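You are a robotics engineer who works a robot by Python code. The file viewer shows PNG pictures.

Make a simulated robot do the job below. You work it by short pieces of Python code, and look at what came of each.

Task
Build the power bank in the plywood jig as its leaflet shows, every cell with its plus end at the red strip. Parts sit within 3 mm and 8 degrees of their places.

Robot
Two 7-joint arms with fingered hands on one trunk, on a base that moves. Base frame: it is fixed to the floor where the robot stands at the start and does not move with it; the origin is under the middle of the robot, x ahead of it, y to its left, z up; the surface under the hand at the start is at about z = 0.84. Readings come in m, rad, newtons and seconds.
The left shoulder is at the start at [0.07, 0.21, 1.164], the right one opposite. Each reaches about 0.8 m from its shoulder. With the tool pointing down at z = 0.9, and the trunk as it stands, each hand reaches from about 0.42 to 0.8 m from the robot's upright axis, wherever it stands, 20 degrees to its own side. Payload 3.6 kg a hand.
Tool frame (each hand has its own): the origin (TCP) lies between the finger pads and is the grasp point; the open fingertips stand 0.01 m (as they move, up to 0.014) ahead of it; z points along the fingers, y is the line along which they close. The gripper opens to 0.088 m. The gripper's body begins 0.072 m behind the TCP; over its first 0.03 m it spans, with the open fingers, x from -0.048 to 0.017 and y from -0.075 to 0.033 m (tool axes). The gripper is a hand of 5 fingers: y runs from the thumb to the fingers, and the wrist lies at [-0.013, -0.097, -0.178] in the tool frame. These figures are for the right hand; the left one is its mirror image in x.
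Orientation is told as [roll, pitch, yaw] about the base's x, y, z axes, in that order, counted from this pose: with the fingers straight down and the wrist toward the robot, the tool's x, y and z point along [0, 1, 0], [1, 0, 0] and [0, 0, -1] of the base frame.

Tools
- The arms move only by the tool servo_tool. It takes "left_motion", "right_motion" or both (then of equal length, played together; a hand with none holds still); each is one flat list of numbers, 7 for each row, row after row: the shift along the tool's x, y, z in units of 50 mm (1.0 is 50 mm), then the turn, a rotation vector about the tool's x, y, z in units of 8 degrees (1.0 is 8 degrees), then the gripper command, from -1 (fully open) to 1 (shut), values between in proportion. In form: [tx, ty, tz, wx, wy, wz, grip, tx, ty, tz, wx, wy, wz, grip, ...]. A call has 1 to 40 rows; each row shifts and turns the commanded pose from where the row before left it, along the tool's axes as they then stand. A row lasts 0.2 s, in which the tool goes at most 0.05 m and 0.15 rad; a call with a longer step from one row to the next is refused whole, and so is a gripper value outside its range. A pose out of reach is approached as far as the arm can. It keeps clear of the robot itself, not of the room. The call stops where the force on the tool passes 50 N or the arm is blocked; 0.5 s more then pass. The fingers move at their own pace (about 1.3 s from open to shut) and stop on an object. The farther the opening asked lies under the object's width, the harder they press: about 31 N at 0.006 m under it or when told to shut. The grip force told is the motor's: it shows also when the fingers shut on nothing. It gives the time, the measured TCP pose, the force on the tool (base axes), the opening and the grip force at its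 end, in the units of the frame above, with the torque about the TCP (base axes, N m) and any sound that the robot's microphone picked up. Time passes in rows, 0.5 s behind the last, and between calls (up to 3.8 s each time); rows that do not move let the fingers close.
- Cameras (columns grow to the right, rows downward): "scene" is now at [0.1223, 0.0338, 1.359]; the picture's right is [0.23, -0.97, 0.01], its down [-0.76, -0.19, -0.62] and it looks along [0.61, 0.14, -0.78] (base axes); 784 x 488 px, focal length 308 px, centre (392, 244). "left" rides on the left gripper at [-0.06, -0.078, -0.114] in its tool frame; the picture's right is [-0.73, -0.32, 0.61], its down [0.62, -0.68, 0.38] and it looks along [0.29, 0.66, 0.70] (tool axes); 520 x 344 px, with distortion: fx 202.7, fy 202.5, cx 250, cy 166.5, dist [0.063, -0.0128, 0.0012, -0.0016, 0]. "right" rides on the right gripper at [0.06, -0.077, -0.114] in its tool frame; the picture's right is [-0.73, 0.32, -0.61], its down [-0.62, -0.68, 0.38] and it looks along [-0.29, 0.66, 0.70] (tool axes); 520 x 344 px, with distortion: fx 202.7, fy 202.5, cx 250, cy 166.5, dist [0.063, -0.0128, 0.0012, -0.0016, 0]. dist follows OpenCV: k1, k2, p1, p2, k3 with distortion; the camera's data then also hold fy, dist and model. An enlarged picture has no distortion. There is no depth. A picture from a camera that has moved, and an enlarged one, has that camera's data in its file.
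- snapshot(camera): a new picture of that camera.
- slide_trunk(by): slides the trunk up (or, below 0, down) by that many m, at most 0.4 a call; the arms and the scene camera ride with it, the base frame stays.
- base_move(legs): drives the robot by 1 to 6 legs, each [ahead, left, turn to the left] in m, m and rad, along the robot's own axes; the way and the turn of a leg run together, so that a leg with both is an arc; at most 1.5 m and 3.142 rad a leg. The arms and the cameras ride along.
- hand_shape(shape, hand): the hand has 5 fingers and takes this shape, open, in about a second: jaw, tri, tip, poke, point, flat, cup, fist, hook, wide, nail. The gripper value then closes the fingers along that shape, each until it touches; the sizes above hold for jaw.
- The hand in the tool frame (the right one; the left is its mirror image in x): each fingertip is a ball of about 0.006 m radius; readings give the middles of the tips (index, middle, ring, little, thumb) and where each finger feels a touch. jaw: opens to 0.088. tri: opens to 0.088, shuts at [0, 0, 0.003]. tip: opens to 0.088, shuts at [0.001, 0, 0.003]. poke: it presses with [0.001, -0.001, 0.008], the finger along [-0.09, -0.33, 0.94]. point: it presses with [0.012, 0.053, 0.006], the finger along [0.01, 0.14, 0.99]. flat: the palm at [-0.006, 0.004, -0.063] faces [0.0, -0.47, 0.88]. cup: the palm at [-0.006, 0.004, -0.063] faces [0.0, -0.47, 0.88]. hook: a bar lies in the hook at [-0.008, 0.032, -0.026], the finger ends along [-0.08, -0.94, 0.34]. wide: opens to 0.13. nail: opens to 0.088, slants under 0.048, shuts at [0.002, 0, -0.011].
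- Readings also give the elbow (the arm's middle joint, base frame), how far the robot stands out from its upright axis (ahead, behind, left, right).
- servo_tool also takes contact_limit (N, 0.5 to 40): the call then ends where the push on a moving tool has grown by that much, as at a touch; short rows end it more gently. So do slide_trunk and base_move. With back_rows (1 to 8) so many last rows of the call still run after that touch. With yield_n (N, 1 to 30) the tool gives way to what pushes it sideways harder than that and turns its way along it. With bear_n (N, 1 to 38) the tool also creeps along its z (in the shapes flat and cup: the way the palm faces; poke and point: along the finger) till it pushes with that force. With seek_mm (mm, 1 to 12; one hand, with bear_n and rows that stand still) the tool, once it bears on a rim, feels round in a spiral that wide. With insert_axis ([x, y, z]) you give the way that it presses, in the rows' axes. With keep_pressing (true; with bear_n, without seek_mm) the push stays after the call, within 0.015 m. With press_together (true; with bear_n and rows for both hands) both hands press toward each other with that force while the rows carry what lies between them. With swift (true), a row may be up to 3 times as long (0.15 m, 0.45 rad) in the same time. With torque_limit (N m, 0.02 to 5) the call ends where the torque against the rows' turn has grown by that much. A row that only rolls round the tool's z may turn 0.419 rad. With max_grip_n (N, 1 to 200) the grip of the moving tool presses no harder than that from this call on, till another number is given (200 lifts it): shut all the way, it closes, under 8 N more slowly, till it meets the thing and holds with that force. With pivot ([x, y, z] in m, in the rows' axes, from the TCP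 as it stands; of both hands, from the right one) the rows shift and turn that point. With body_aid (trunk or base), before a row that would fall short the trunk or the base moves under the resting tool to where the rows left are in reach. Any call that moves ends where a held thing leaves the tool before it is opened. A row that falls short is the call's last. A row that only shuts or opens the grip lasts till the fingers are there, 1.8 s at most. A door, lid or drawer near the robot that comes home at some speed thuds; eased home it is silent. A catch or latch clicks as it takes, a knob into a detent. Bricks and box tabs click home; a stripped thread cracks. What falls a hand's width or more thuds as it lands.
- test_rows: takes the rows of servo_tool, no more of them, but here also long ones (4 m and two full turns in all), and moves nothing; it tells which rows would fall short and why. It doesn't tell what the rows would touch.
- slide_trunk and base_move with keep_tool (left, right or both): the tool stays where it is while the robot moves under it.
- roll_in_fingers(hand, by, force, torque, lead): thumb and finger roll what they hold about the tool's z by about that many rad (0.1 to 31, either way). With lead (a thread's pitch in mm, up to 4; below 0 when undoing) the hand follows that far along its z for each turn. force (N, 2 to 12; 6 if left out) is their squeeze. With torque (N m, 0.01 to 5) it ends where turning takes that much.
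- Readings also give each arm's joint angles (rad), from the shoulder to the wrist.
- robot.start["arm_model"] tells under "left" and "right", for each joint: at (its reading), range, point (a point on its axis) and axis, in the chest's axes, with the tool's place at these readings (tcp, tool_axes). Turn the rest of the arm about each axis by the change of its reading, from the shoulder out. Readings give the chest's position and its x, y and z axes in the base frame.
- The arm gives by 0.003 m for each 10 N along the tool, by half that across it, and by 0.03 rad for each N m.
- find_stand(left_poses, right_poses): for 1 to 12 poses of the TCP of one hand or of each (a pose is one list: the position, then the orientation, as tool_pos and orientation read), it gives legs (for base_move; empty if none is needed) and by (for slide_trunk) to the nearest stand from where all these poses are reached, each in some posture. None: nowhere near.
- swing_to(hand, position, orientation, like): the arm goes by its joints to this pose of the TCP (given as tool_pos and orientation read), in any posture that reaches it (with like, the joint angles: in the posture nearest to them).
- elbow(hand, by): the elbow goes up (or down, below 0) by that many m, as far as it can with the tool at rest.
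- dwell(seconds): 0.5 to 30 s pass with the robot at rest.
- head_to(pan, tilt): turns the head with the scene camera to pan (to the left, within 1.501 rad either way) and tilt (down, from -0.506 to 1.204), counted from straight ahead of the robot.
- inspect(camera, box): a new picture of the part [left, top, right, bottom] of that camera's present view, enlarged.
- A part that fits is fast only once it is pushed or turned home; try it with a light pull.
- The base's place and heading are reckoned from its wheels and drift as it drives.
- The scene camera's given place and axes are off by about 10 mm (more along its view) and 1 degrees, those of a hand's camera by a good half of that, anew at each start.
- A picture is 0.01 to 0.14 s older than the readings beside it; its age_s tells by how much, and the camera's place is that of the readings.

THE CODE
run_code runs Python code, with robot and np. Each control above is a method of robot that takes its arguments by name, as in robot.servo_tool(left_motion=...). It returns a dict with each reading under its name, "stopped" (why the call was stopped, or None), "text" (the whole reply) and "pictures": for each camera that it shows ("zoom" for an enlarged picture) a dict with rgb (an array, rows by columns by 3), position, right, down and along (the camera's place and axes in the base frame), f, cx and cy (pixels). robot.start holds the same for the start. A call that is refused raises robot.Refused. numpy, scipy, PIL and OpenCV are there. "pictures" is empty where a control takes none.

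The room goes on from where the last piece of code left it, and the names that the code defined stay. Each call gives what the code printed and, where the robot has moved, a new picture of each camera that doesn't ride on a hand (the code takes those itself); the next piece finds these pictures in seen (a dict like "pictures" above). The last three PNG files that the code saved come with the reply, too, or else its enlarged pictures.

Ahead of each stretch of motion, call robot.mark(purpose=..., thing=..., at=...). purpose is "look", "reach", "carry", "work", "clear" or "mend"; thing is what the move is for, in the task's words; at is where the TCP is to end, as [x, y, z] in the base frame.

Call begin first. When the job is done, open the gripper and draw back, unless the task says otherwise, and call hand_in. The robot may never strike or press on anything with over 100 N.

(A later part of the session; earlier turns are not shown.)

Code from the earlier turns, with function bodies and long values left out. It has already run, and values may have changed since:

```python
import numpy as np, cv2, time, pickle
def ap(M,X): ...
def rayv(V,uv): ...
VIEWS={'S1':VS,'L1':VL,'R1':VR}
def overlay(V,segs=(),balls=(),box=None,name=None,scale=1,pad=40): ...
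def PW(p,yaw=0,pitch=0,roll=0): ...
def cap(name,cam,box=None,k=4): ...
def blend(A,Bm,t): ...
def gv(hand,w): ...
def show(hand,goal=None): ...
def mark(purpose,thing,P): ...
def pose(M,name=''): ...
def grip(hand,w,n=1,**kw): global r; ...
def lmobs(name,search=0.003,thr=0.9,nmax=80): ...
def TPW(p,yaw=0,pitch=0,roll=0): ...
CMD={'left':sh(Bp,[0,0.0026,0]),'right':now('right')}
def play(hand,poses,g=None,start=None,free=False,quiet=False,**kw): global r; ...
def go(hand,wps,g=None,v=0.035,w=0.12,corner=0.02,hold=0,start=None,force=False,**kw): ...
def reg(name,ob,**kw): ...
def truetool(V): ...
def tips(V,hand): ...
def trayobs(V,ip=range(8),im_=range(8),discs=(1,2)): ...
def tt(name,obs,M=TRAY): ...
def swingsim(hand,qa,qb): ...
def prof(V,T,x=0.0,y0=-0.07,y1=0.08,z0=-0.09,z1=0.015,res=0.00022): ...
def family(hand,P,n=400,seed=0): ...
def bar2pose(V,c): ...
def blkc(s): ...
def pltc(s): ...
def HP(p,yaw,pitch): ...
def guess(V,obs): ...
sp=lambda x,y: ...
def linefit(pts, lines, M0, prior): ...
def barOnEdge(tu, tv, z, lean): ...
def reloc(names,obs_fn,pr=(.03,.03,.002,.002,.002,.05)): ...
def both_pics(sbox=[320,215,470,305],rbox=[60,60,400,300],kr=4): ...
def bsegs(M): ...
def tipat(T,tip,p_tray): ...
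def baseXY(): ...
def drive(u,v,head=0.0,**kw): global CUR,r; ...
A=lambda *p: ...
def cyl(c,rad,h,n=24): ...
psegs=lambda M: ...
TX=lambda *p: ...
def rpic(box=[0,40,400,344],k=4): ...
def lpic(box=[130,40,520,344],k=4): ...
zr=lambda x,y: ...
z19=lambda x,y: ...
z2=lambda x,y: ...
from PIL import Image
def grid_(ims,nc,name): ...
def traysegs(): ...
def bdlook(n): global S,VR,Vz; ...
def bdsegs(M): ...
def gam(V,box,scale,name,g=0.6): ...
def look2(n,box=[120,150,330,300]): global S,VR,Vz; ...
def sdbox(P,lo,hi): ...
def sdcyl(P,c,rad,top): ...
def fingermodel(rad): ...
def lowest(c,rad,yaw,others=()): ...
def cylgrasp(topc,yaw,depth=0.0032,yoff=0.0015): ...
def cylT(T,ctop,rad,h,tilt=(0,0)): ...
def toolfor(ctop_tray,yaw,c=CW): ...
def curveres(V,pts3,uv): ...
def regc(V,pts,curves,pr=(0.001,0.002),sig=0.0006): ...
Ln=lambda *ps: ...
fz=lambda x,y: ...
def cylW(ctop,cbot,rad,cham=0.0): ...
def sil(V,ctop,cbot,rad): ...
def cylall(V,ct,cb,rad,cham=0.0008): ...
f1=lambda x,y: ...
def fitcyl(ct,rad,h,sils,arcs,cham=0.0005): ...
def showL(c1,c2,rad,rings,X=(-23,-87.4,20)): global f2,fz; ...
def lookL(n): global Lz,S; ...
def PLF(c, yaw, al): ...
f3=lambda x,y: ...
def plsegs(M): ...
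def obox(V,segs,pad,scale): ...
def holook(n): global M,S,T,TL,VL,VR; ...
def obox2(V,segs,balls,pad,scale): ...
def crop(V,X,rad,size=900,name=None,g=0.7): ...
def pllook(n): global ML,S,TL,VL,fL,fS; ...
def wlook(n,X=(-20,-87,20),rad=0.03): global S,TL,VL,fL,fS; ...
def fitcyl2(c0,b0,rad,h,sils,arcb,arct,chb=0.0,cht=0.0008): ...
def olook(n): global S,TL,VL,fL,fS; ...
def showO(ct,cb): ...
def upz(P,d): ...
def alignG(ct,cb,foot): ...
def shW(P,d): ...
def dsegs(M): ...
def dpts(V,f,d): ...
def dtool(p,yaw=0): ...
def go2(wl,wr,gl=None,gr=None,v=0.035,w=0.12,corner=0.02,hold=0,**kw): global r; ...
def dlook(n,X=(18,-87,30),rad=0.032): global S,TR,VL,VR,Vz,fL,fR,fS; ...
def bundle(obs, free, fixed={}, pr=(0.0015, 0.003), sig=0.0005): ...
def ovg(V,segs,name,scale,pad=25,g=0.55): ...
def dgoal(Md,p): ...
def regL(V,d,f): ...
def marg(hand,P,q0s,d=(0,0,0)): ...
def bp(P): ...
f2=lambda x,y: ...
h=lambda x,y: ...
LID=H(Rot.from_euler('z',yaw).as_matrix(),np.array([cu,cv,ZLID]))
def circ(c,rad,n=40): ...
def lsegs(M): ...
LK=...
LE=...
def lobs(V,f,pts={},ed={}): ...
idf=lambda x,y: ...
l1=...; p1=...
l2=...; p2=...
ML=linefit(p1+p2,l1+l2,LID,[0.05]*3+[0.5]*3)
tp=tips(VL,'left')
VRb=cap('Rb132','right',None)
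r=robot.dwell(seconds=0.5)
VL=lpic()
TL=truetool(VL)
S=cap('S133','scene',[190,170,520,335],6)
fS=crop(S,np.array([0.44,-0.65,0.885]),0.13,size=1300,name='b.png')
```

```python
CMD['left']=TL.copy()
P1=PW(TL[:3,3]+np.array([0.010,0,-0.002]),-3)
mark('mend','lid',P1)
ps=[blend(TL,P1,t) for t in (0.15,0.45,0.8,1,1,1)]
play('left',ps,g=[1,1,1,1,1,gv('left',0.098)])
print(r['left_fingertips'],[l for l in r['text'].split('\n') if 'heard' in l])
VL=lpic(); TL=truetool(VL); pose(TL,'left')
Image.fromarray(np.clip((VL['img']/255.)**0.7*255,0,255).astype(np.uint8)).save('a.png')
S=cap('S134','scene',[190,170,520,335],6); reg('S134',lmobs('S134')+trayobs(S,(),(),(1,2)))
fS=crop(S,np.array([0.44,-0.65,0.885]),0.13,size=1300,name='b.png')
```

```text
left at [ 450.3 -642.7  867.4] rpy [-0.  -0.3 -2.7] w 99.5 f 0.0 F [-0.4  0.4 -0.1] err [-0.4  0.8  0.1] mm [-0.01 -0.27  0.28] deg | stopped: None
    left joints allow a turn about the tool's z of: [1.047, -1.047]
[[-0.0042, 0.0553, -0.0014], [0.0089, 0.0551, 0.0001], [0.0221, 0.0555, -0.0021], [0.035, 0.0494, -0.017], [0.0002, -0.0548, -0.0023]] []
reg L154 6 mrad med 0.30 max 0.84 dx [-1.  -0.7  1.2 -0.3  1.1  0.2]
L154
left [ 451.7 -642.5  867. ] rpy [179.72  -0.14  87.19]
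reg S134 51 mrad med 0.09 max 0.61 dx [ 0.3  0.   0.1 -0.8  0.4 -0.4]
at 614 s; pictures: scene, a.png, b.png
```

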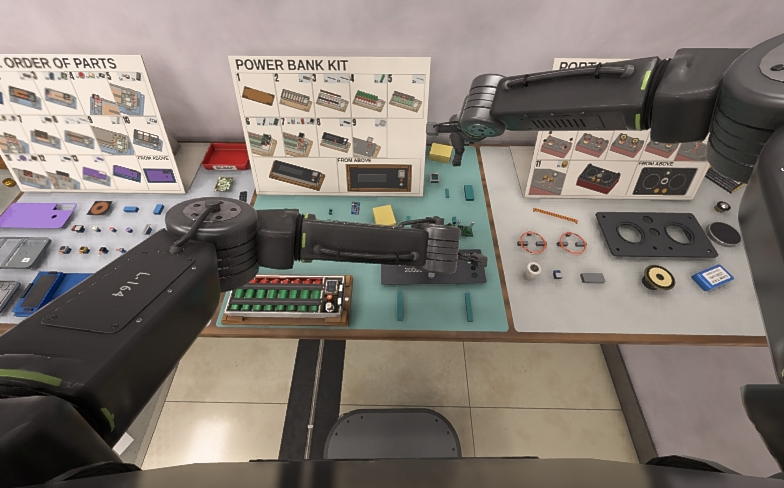

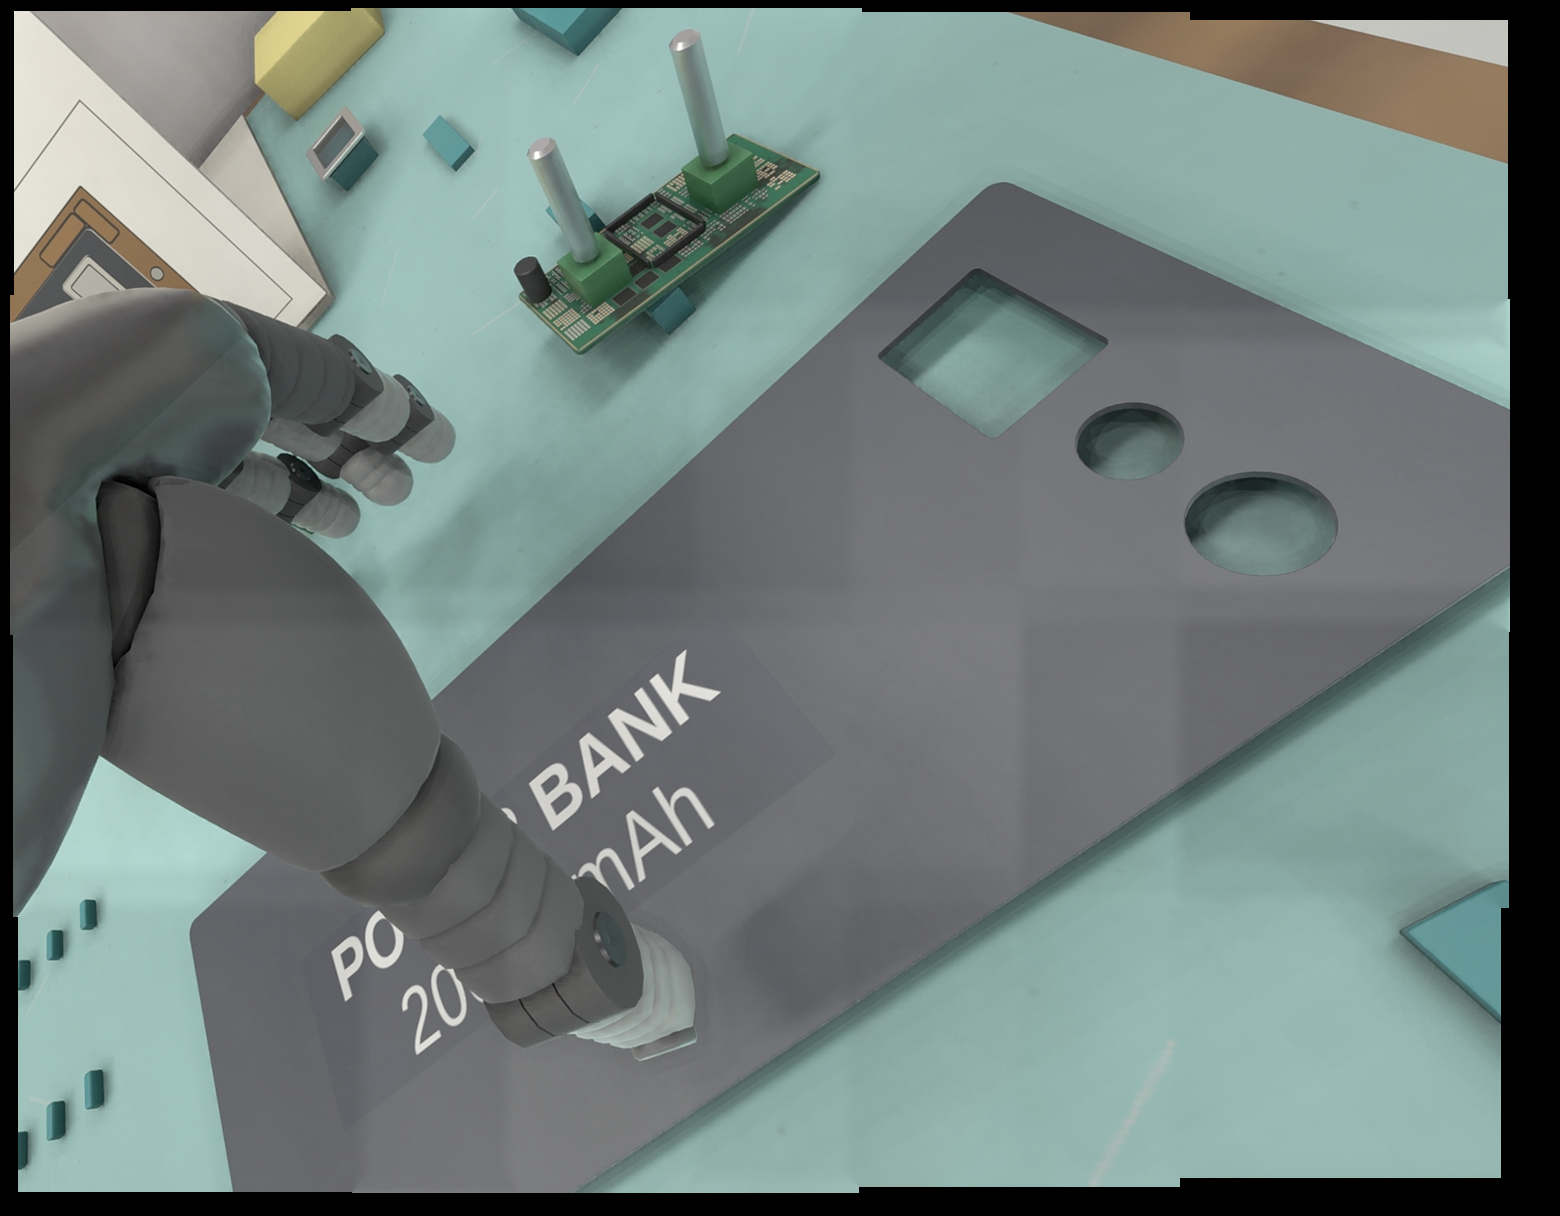

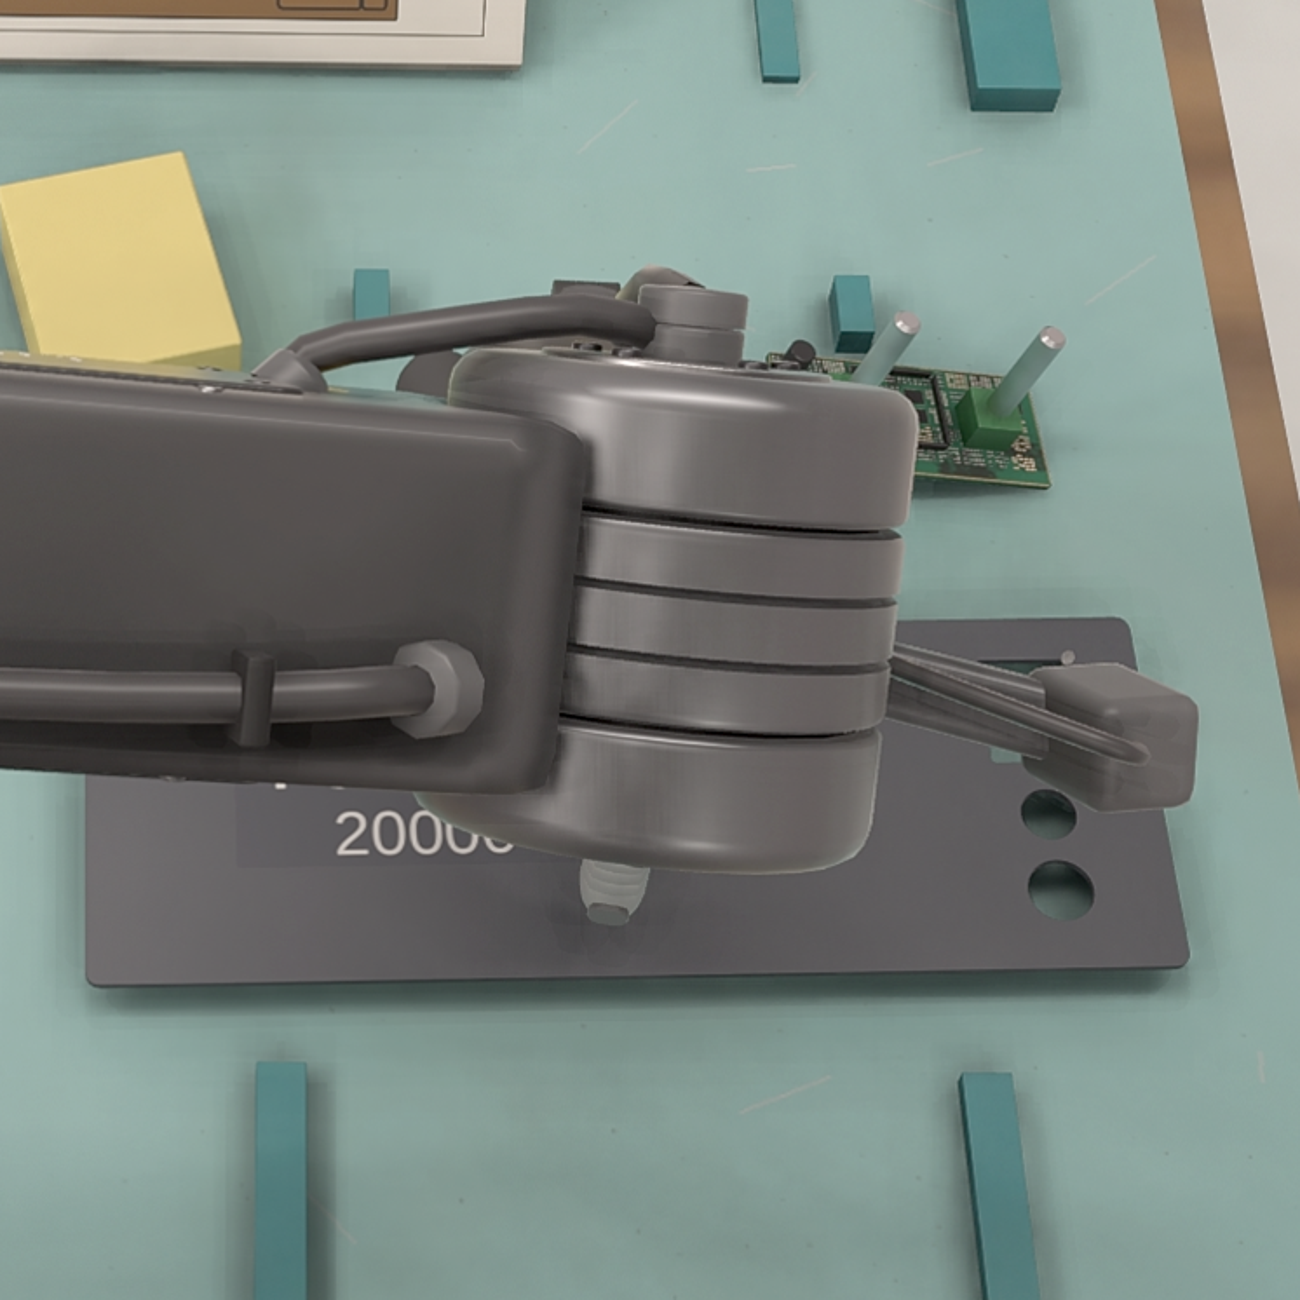

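```python
p1,l1=lobs(VL,idf,dict(sq_fr=(976,266),sq_nr=(1110,341),sq_nl=(994,438),sq_fl=(877,355),h1=(1130,441),h2=(1261,524)),dict(far=[(700,460),(230,883),(960,213)],near=[(640,1148),(1400,640)],right=[(1100,224),(1480,395)],left=[(200,995),(228,1160)]))
p2,l2=lobs(S,fS,dict(h1=(1049,814),h2=(1061,890)),dict(near=[(120,984),(1170,964)],left=[(85,800),(86,960)],right=[(1133,640),(1187,940)],far=[(930,620),(1110,617)]))
ML=linefit(p1+p2,l1+l2,LID,[0.05]*3+[0.5]*3); pose(ML,'lid')
print('corners',np.round(ap(ML,np.array([[39.85,110.75,0],[39.85,-110.75,0],[-39.85,-110.75,0],[-39.85,110.75,0]])/1000)*1000,1).tolist())
tp=tips(VL,'left'); print('tips in lid',np.round(ap(np.linalg.inv(ML),tp)*1000,1).tolist())
I4=np.eye(4)
tt('scratch end',[(VL,idf(1173,1043)),(S,fS(829,1077))],I4)
tt('stand corner',[(VL,idf(1401,931)),(S,fS(959,1073))],I4)
V0=VIEWS['L153']; S0=VIEWS['S133']; f0=crop(S0,np.array([0.44,-0.65,0.885]),0.13,size=1300)
tt('scratch end',[(V0,idf(1081,978)),(S0,f0(829,1077))],I4); tt('scratch end2',[(V0,idf(996,1113)),(S0,f0(741,1114))],I4); tt('stand corner',[(V0,idf(1290,884)),(S0,f0(959,1073))],I4); tt('stand corner2',[(V0,idf(1383,837)),(S0,f0(1011,1073))],I4)
```

```text
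fit rms 1.71 max 6.13
lid [ 425.  -646.9  851.7] rpy [-0.08 -1.96  1.87]
corners [[461.2, -534.9, 852.9], [468.4, -756.3, 853.3], [388.8, -758.9, 850.5], [381.6, -537.5, 850.2]]
tips in lid [[82.1, -5.2, 14.1], [82.9, 7.9, 12.6], [84.5, 21.0, 14.8], [79.9, 34.3, 29.9], [-27.2, 8.2, 18.3]]
scratch end [ 368.1 -686.3  840.4] res [2.4 0.6]
stand corner [ 367.7 -711.5  843.9] res [1.9 0.5]
scratch end [ 368.  -686.7  839.9] res [1.9 0.6]
scratch end2 [ 359.9 -668.3  840.2] res [0.2 0.1]
stand corner [ 367.3 -711.7  844.6] res [3.  0.8]
stand corner2 [ 367.3 -721.9  844.9] res [2.4 0.6]
at 614 s; pictures: none, as the robot has not moved
```

```python
ML1=linefit(p1,l1,LID,[0.05]*3+[0.5]*3); pose(ML1,'lid, left cam only')
ML2=linefit(p2,l2,LID,[0.05,0.05,0.002,0.05,0.05,0.5]); pose(ML2,'lid, scene only')
print('tips in lid',np.round(ap(np.linalg.inv(ML1),tp)*1000,1).tolist())
overlay(VL,segs=lsegs(ML1),balls=[(t,0.006) for t in tp],box=[0,0,VL['img'].shape[1],VL['img'].shape[0]],scale=0.9,name='a.png')
Vh=cap('Lh134','left',[330,60,450,160],6); Image.fromarray(np.clip((Vh['img']/255.)**0.5*255,0,255).astype(np.uint8)).save('b.png')
Sh=cap('Sh134','scene',[375,255,495,300],6); I=Image.fromarray(np.clip((Sh['img']/255.)**0.5*255,0,255).astype(np.uint8)); I.resize((I.width*2,I.height*2),Image.BICUBIC).save('c.png')
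```

```text
fit rms 2.04 max 6.13
lid, left cam only [ 425.  -646.9  851.7] rpy [-0.09 -1.95  1.86]
fit rms 0.20 max 0.56
lid, scene only [ 425.3 -647.2  851.1] rpy [-0.66 -1.6   1.65]
tips in lid [[82.1, -5.2, 14.1], [82.9, 7.9, 12.7], [84.5, 21.0, 14.9], [79.9, 34.3, 29.9], [-27.2, 8.2, 18.3]]
at 614 s; pictures: a.png, b.png, c.png
```

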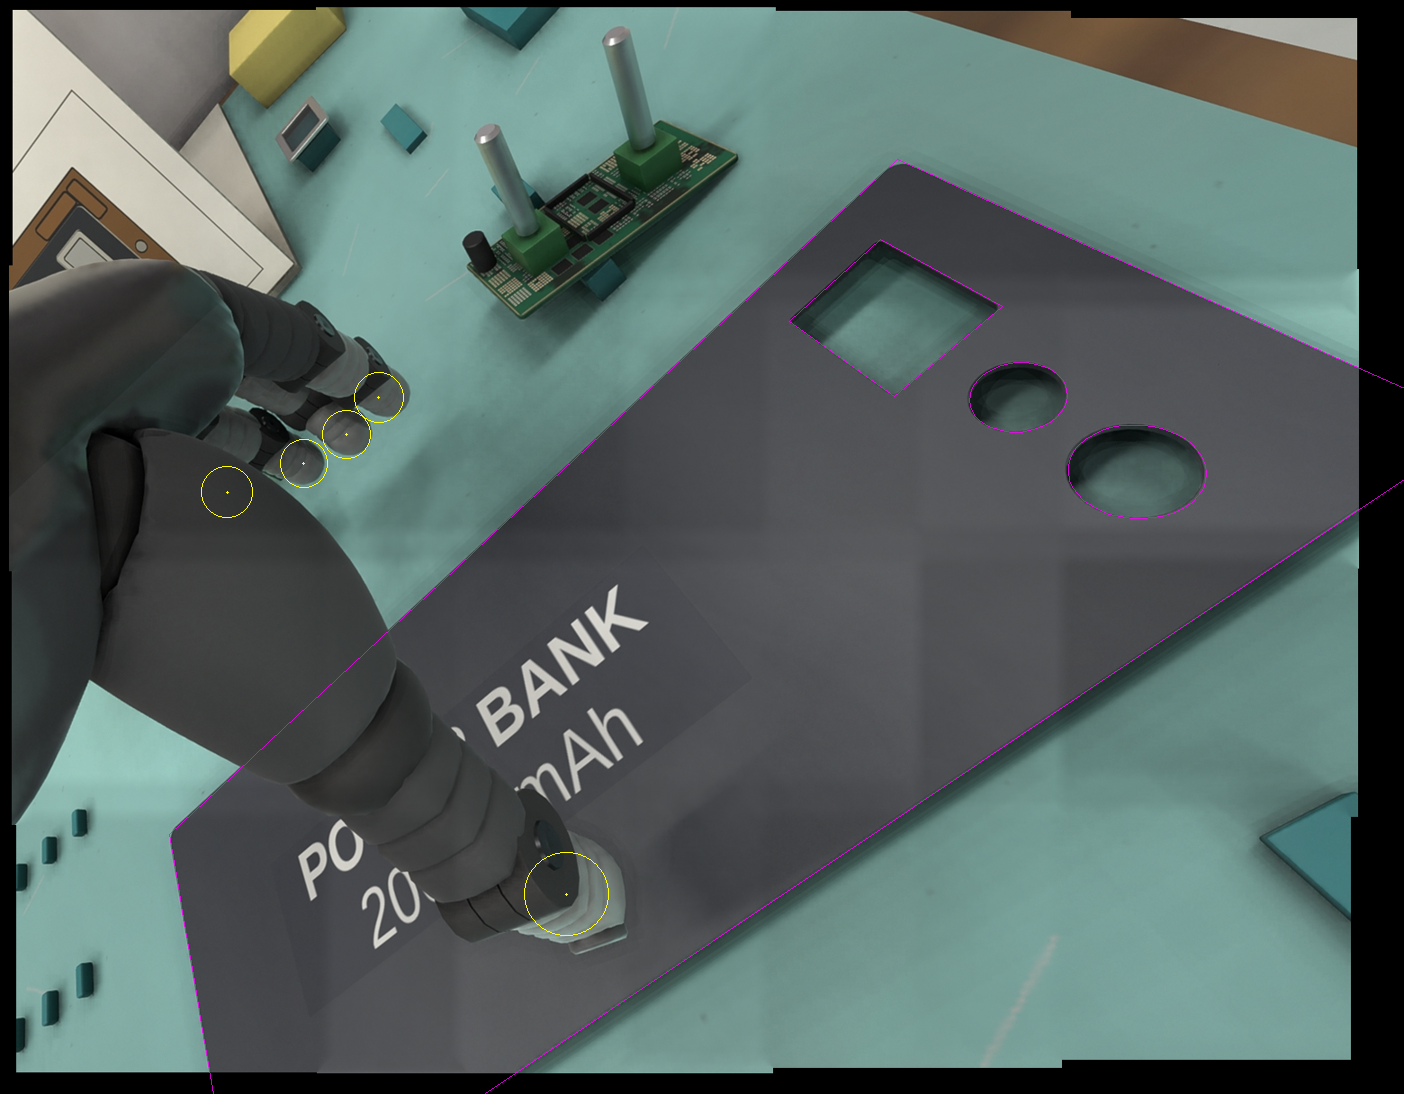

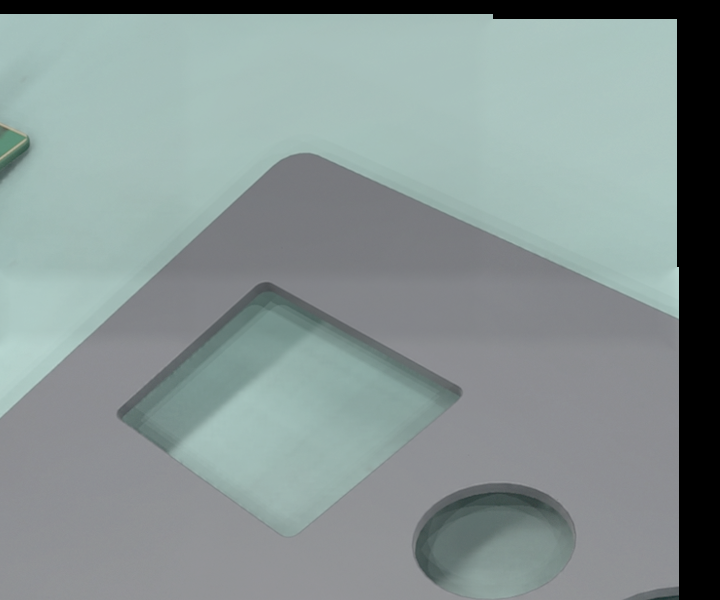

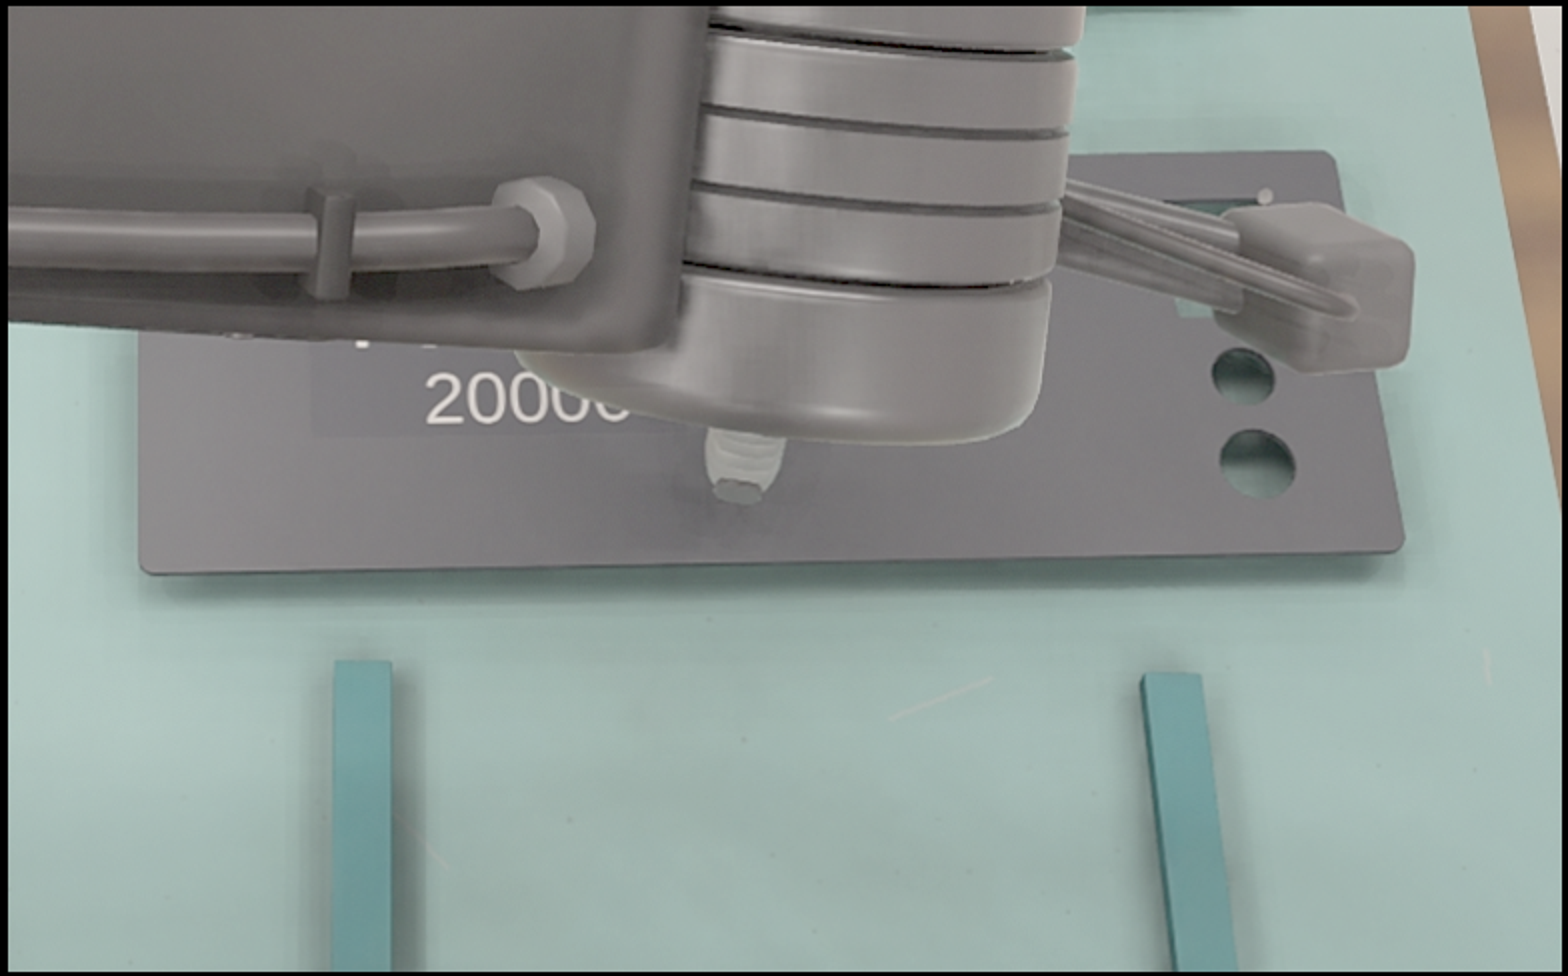

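```python
CMD['left']=TL.copy()
c=ap(ML,np.array([0.0008,0.003,0])); c[2]=0.8515
GL2=PW(c,1.8,-3.3); pose(GL2,'GL2')
mark('mend','lid',GL2)
go('left',[upz(GL2,0.0135)],g=gv('left',0.090),v=0.007,w=0.03)
print(r['left_fingertips'],r['left_joint angles'])
VL=lpic(); TL=truetool(VL); pose(TL,'left'); tp=tips(VL,'left')
print('tips in lid',np.round(ap(np.linalg.inv(ML),tp)*1000,1).tolist()); print('W',np.round(tp*1000,1).tolist())
overlay(VL,segs=lsegs(ML),balls=[(t,0.006) for t in tp],box=[0,0,VL['img'].shape[1],VL['img'].shape[0]],scale=1,name='a.png')
```

```text
GL2 [ 425.7 -643.9  851.5] rpy [176.7   0.1  91.8]
left at [ 424.9 -644.5  864.7] rpy [-0.1 -3.1  1.7] w 87.5 f 0.0 F [-0.3  0.2 -0.4] err [-0.8 -0.6 -0.3] mm [-0.02  0.17 -0.06] deg | stopped: None
    left joints allow a turn about the tool's z of: [1.396, -0.873]
[[-0.0055, 0.0496, 0.0017], [0.0085, 0.0517, 0.0035], [0.0233, 0.0519, 0.0001], [0.0358, 0.0494, -0.0167], [0.0006, -0.0509, 0.0014]] [1.124, 0.068, -1.852, 1.599, 0.389, -1.424, 1.824]
reg L155 12 mrad med 0.21 max 3.52 dx [ 0.6 -0.   1.3 -2.1  1.3  0.4]
L155
left [ 425.8 -645.   864.6] rpy [177.01   0.25  91.71]
tips in lid [[50.9, -3.8, 12.0], [53.1, 10.2, 10.2], [53.3, 25.0, 13.6], [50.5, 37.6, 30.3], [-49.5, 2.6, 10.5]]
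W [[475.6, -649.0, 865.5], [477.4, -635.0, 863.7], [476.9, -620.2, 867.1], [473.2, -607.7, 883.7], [375.1, -645.9, 860.5]]
at 616 s; pictures: scene, a.png
```

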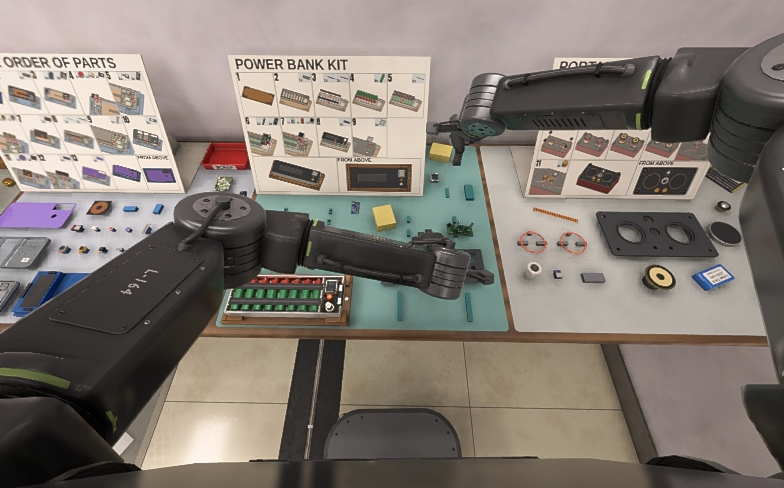

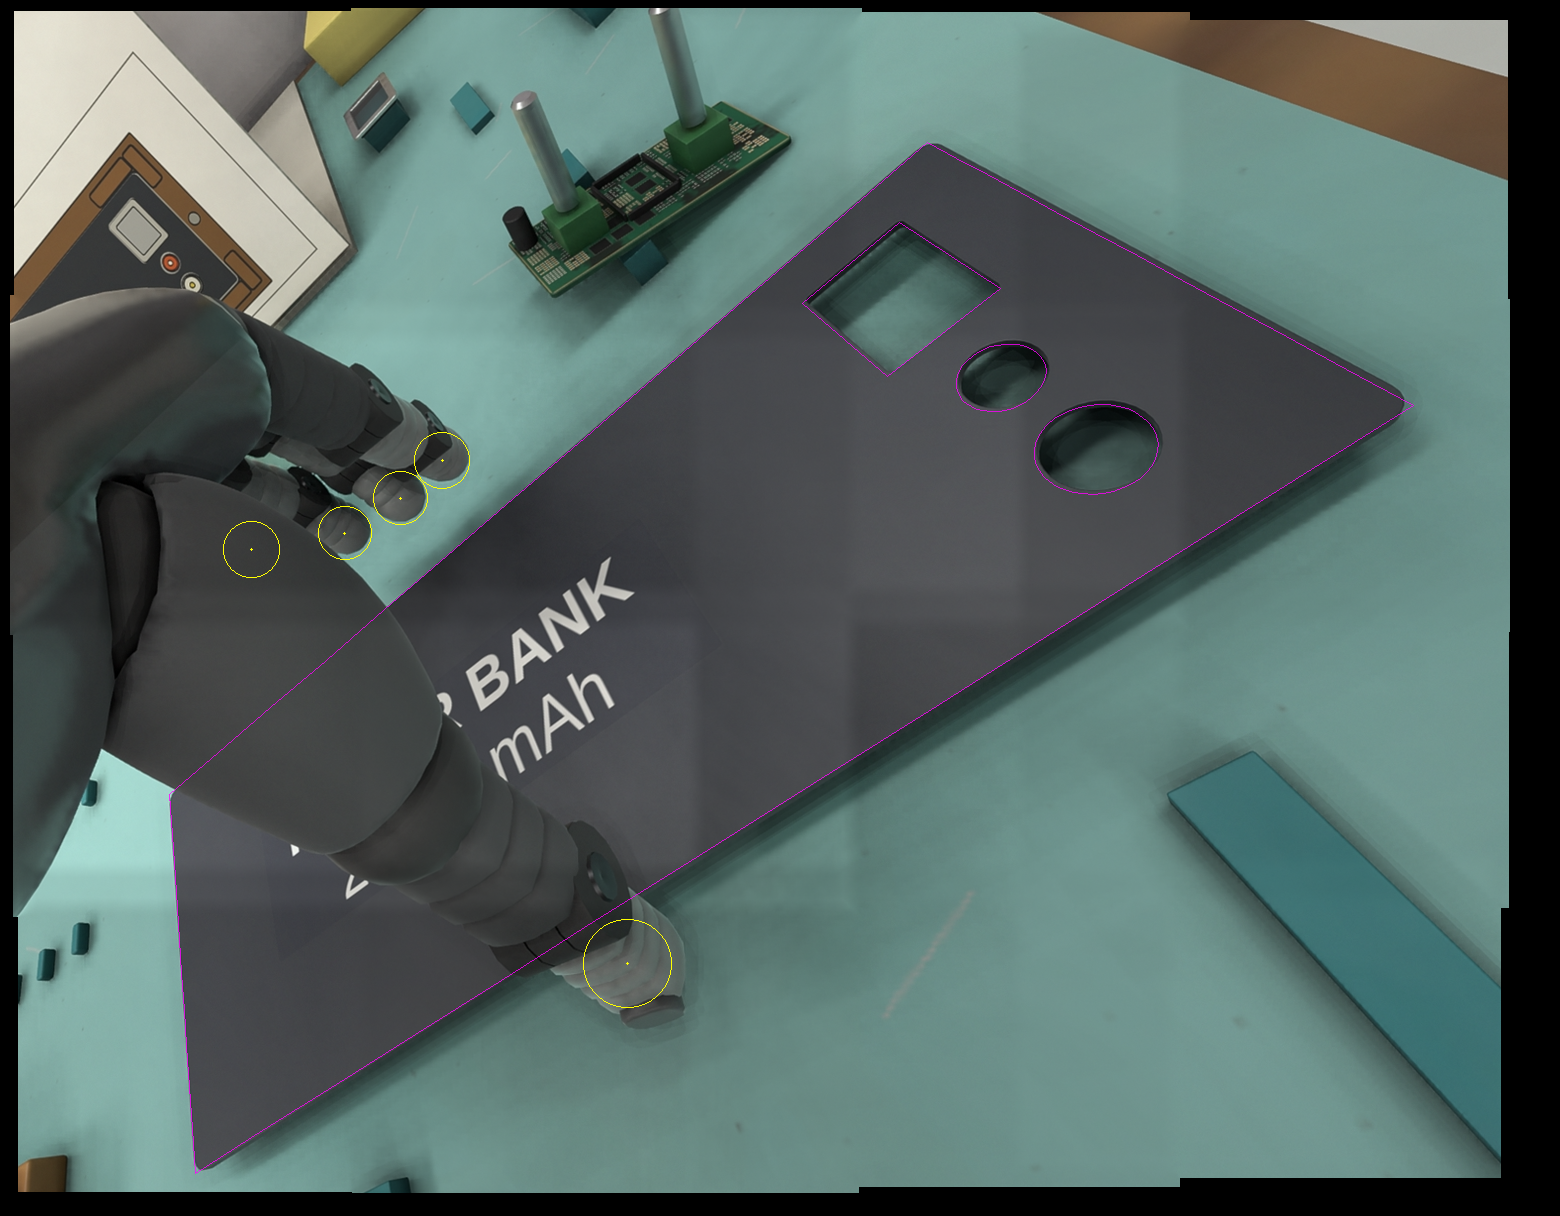

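```python
Vt=cap('Lt135','left',[150,220,270,330],6); Vt['dx']=VL['dx'].copy(); Image.fromarray(np.clip((Vt['img']/255.)**0.6*255,0,255).astype(np.uint8)).resize((Vt['img'].shape[1]*3//2,Vt['img'].shape[0]*3//2)).save('a.png')
def ray_tool(V,uv,x):
    o,d=rayv(V,np.array(uv,float)); Ti=np.linalg.inv(truetool(V)); o=ap(Ti,o); d=Ti[:3,:3]@d; t=(x-o[0])/d[0]; return (o+t*d)*1000
for x in (-0.005,-0.007,-0.009): print('thumb IP',np.round(ray_tool(VL,(601,875),x),1))
for x in (-0.011,-0.013): print('index DIP',np.round(ray_tool(VL,(433,413),x),1),'PIP',np.round(ray_tool(VL,(378,388),x-0.001),1))
# side views of a wide open hand in stored scene pictures
print([n for n in VIEWS][:40])
```

```text
thumb IP [ -5.  -42.   -6.7]
thumb IP [ -7.  -43.2 -10.8]
thumb IP [ -9.  -44.5 -14.8]
index DIP [-11.   55.9  -4.5] PIP [-12.   46.7 -25.5]
index DIP [-13.   50.1  -9.2] PIP [-14.   41.2 -29.3]
['S1', 'L1', 'R1', 'S2', 'L2', 'R2', 'R3', 'R4', 'R5', 'R6', 'S3', 'R7', 'S4', 'L3', 'L4', 'L5', 'L6', 'S5', 'L7', 'S6', 'L8', 'S7', 'L8b', 'L9', 'L10', 'L11', 'S8', 'L12', 'S9', 'L13', 'L14', 'L15', 'L16', 'L17', 'S10', 'L18', 'S11', 'L19', 'S12', 'L20']
at 616 s; pictures: a.png
```

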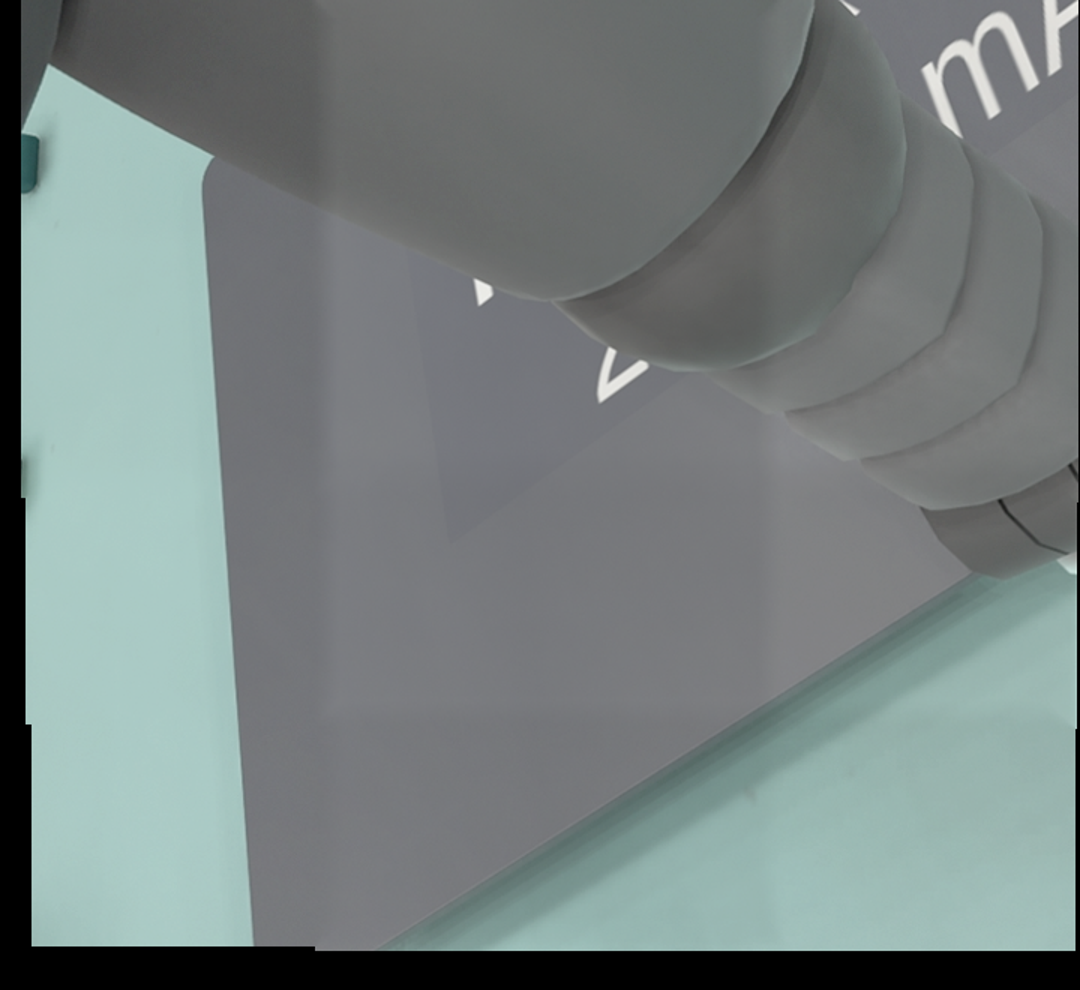

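```python
CMD['left']=TL.copy()
c=TL[:3,3]+np.array([-0.0003,0.0005,-0.0133])
GL2=PW(c,1.8,-2.3)
go('left',[GL2],v=0.004,w=0.02,contact_limit=3)
print(r['left_fingertips'])
grip('left',0.0772,n=2,max_grip_n=200)
VL=lpic(); TL=truetool(VL); pose(TL,'left'); tp=tips(VL,'left')
print('tips in lid',np.round(ap(np.linalg.inv(ML),tp)*1000,1).tolist()); print('W',np.round(tp*1000,1).tolist())
overlay(VL,segs=lsegs(ML),balls=[(t,0.006) for t in tp],box=[0,0,VL['img'].shape[1],VL['img'].shape[0]],scale=1,name='a.png')
```

```text
left at [ 425.1 -644.1  853.5] rpy [-0.1 -2.4  1.7] w 87.5 f 0.0 F [ 0.1 -0.  -0.2] err [-0.5  0.4  2.2] mm [-0.04 -0.15 -0.11] deg | stopped: None
    left joints allow a turn about the tool's z of: [1.396, -0.873]
[[-0.0055, 0.0496, 0.0017], [0.0085, 0.0517, 0.0035], [0.0233, 0.0519, 0.0001], [0.0358, 0.0494, -0.0167], [0.0006, -0.0509, 0.0014]]
left at [ 425.  -643.9  854. ] rpy [-0.1 -2.4  1.7] w 77.6 f 5.8 F [-0.6  0.1  1.8] | stopped: None
    left_touch: [[-0.0053, 0.04, 0.001], [0.0092, 0.0402, 0.0023], [0.0228, 0.0405, 0.0012], -, [-0.0007, -0.0398, 0.0015]]
    left joints allow a turn about the tool's z of: [1.396, -0.873]
    tips [[-5.2, 44.1, 4.6], [10.1, 43.6, 3.7], [22.7, 44.2, 0.3], [36.2, 41.0, -12.1], [0.5, -44.4, 2.3]]
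reg L156 11 mrad med 0.24 max 4.20 dx [ 0.5 -0.4  1.2 -1.8  1.4 -0.7]
L156
left [ 424.4 -643.7  852.9] rpy [177.61   0.12  91.82]
tips in lid [[43.7, -2.0, -3.1], [43.2, 13.3, -2.2], [43.8, 25.9, 1.2], [40.5, 39.4, 13.5], [-44.8, 3.7, -1.5]]
W [[468.8, -647.5, 850.1], [467.8, -632.2, 851.0], [467.8, -619.6, 854.4], [463.7, -606.2, 866.6], [380.1, -644.6, 848.7]]
at 619 s; pictures: scene, a.png
```

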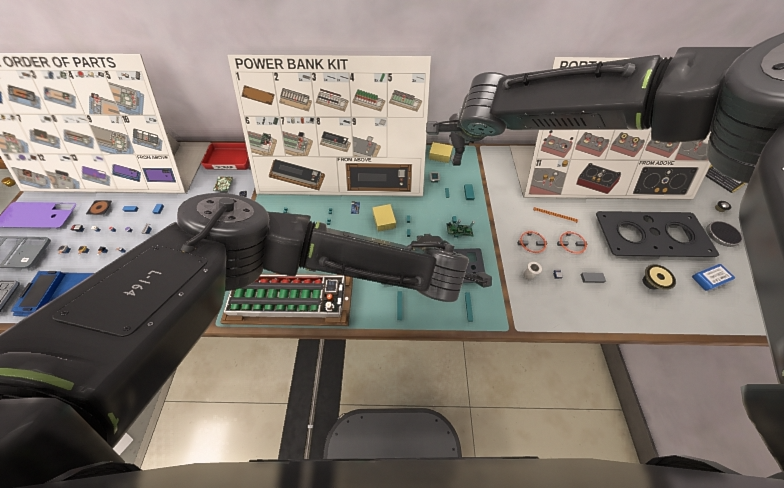

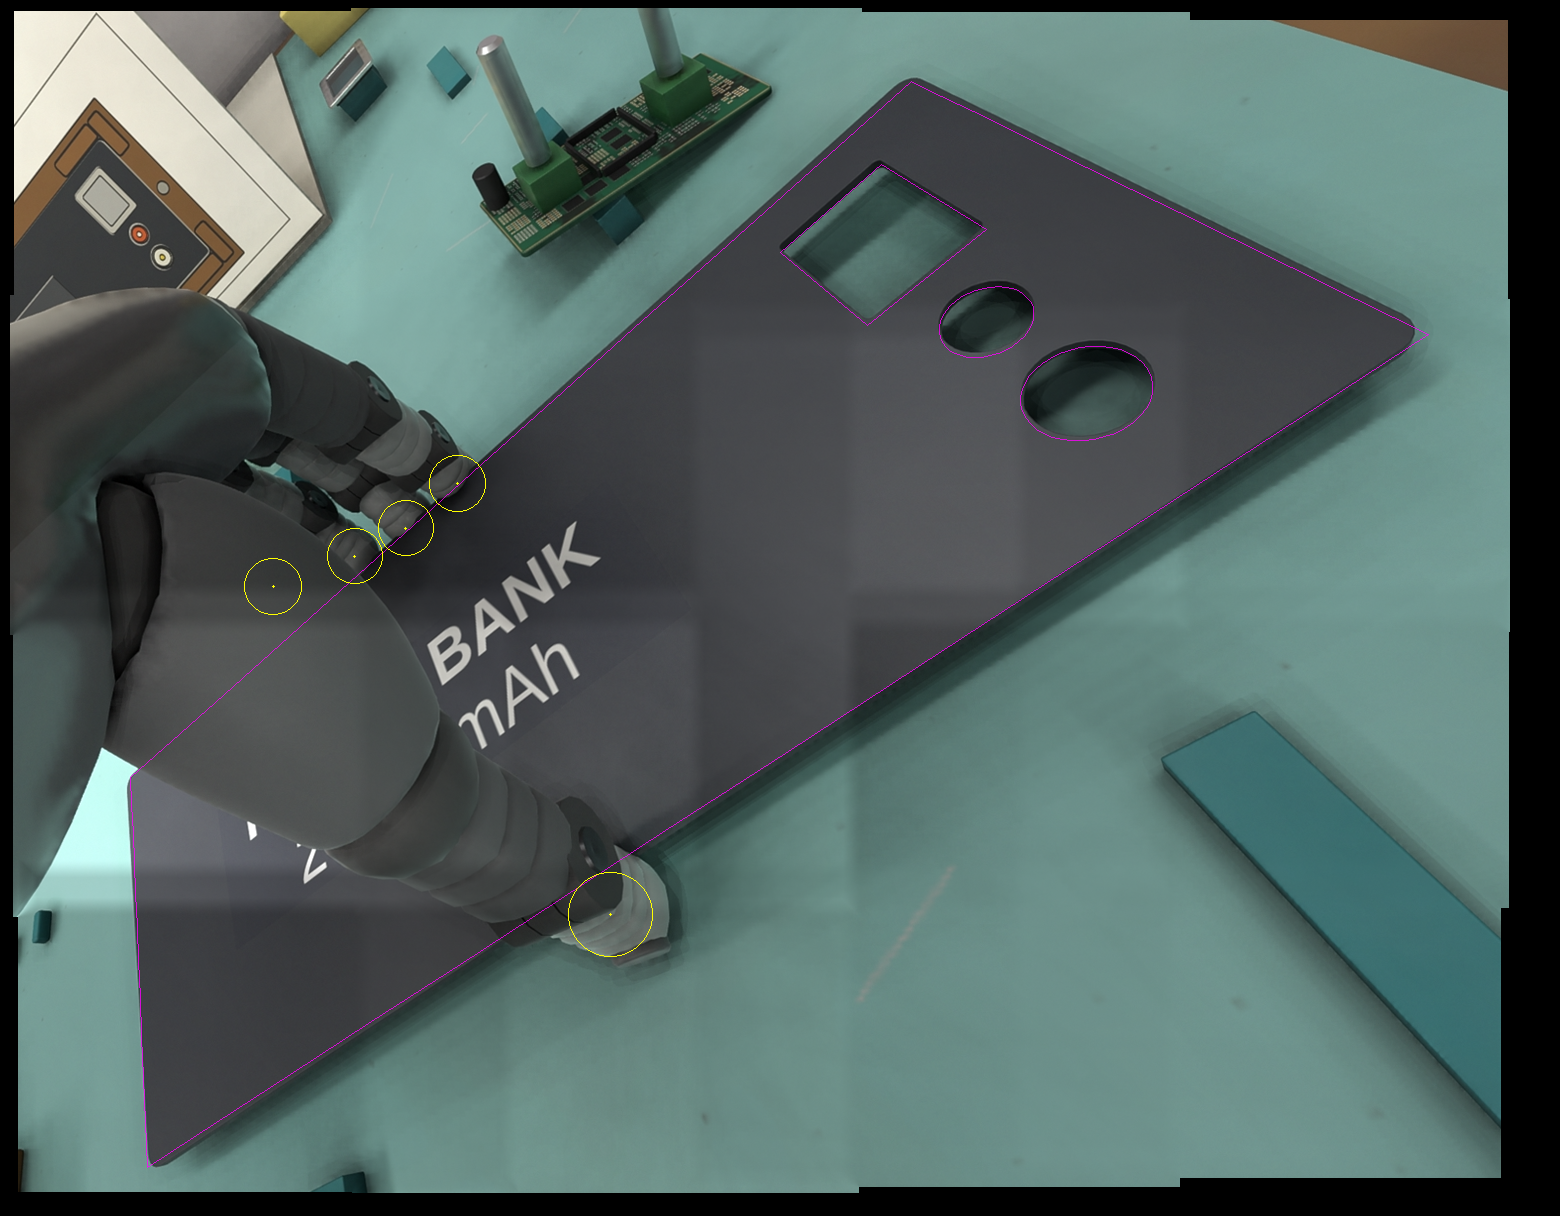

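```python
CMD['left']=TL.copy(); V1=VL
play('left',[upz(TL,z/1000) for z in [0.8,2,3.6,5.4,7,8]])
print(r['left_fingertips'])
VL=lpic(); TL=truetool(VL); pose(TL,'left'); tp=tips(VL,'left')
Mexp=TL@np.linalg.inv(truetool(V1))@ML
overlay(VL,segs=lsegs(Mexp),balls=[(t,0.006) for t in tp],box=[0,0,VL['img'].shape[1],VL['img'].shape[0]],scale=1,name='a.png')
```

```text
left at [ 424.  -642.9  860.7] rpy [-0.1 -2.4  1.9] w 69.4 f 4.3 F [0.4 0.4 0.1] err [-0.4  0.8 -0.2] mm [0.06 0.01 0.09] deg | stopped: None
    left_touch: [-, -, -, -, [-0.0013, -0.0282, 0.0104]]
    left joints allow a turn about the tool's z of: [1.396, -0.873]
[[-0.0054, 0.0351, 0.0044], [0.0089, 0.0396, 0.0037], [0.0238, 0.0398, 0.0007], [0.0364, 0.0389, -0.0123], [0.0004, -0.0272, 0.0037]]
reg L157 10 mrad med 0.18 max 1.23 dx [-0.8 -0.4  0.1  0.3 -0.1 -0.5]
L157
left [ 425.  -643.1  860. ] rpy [177.57   0.15  91.77]
at 621 s; pictures: scene, a.png
```

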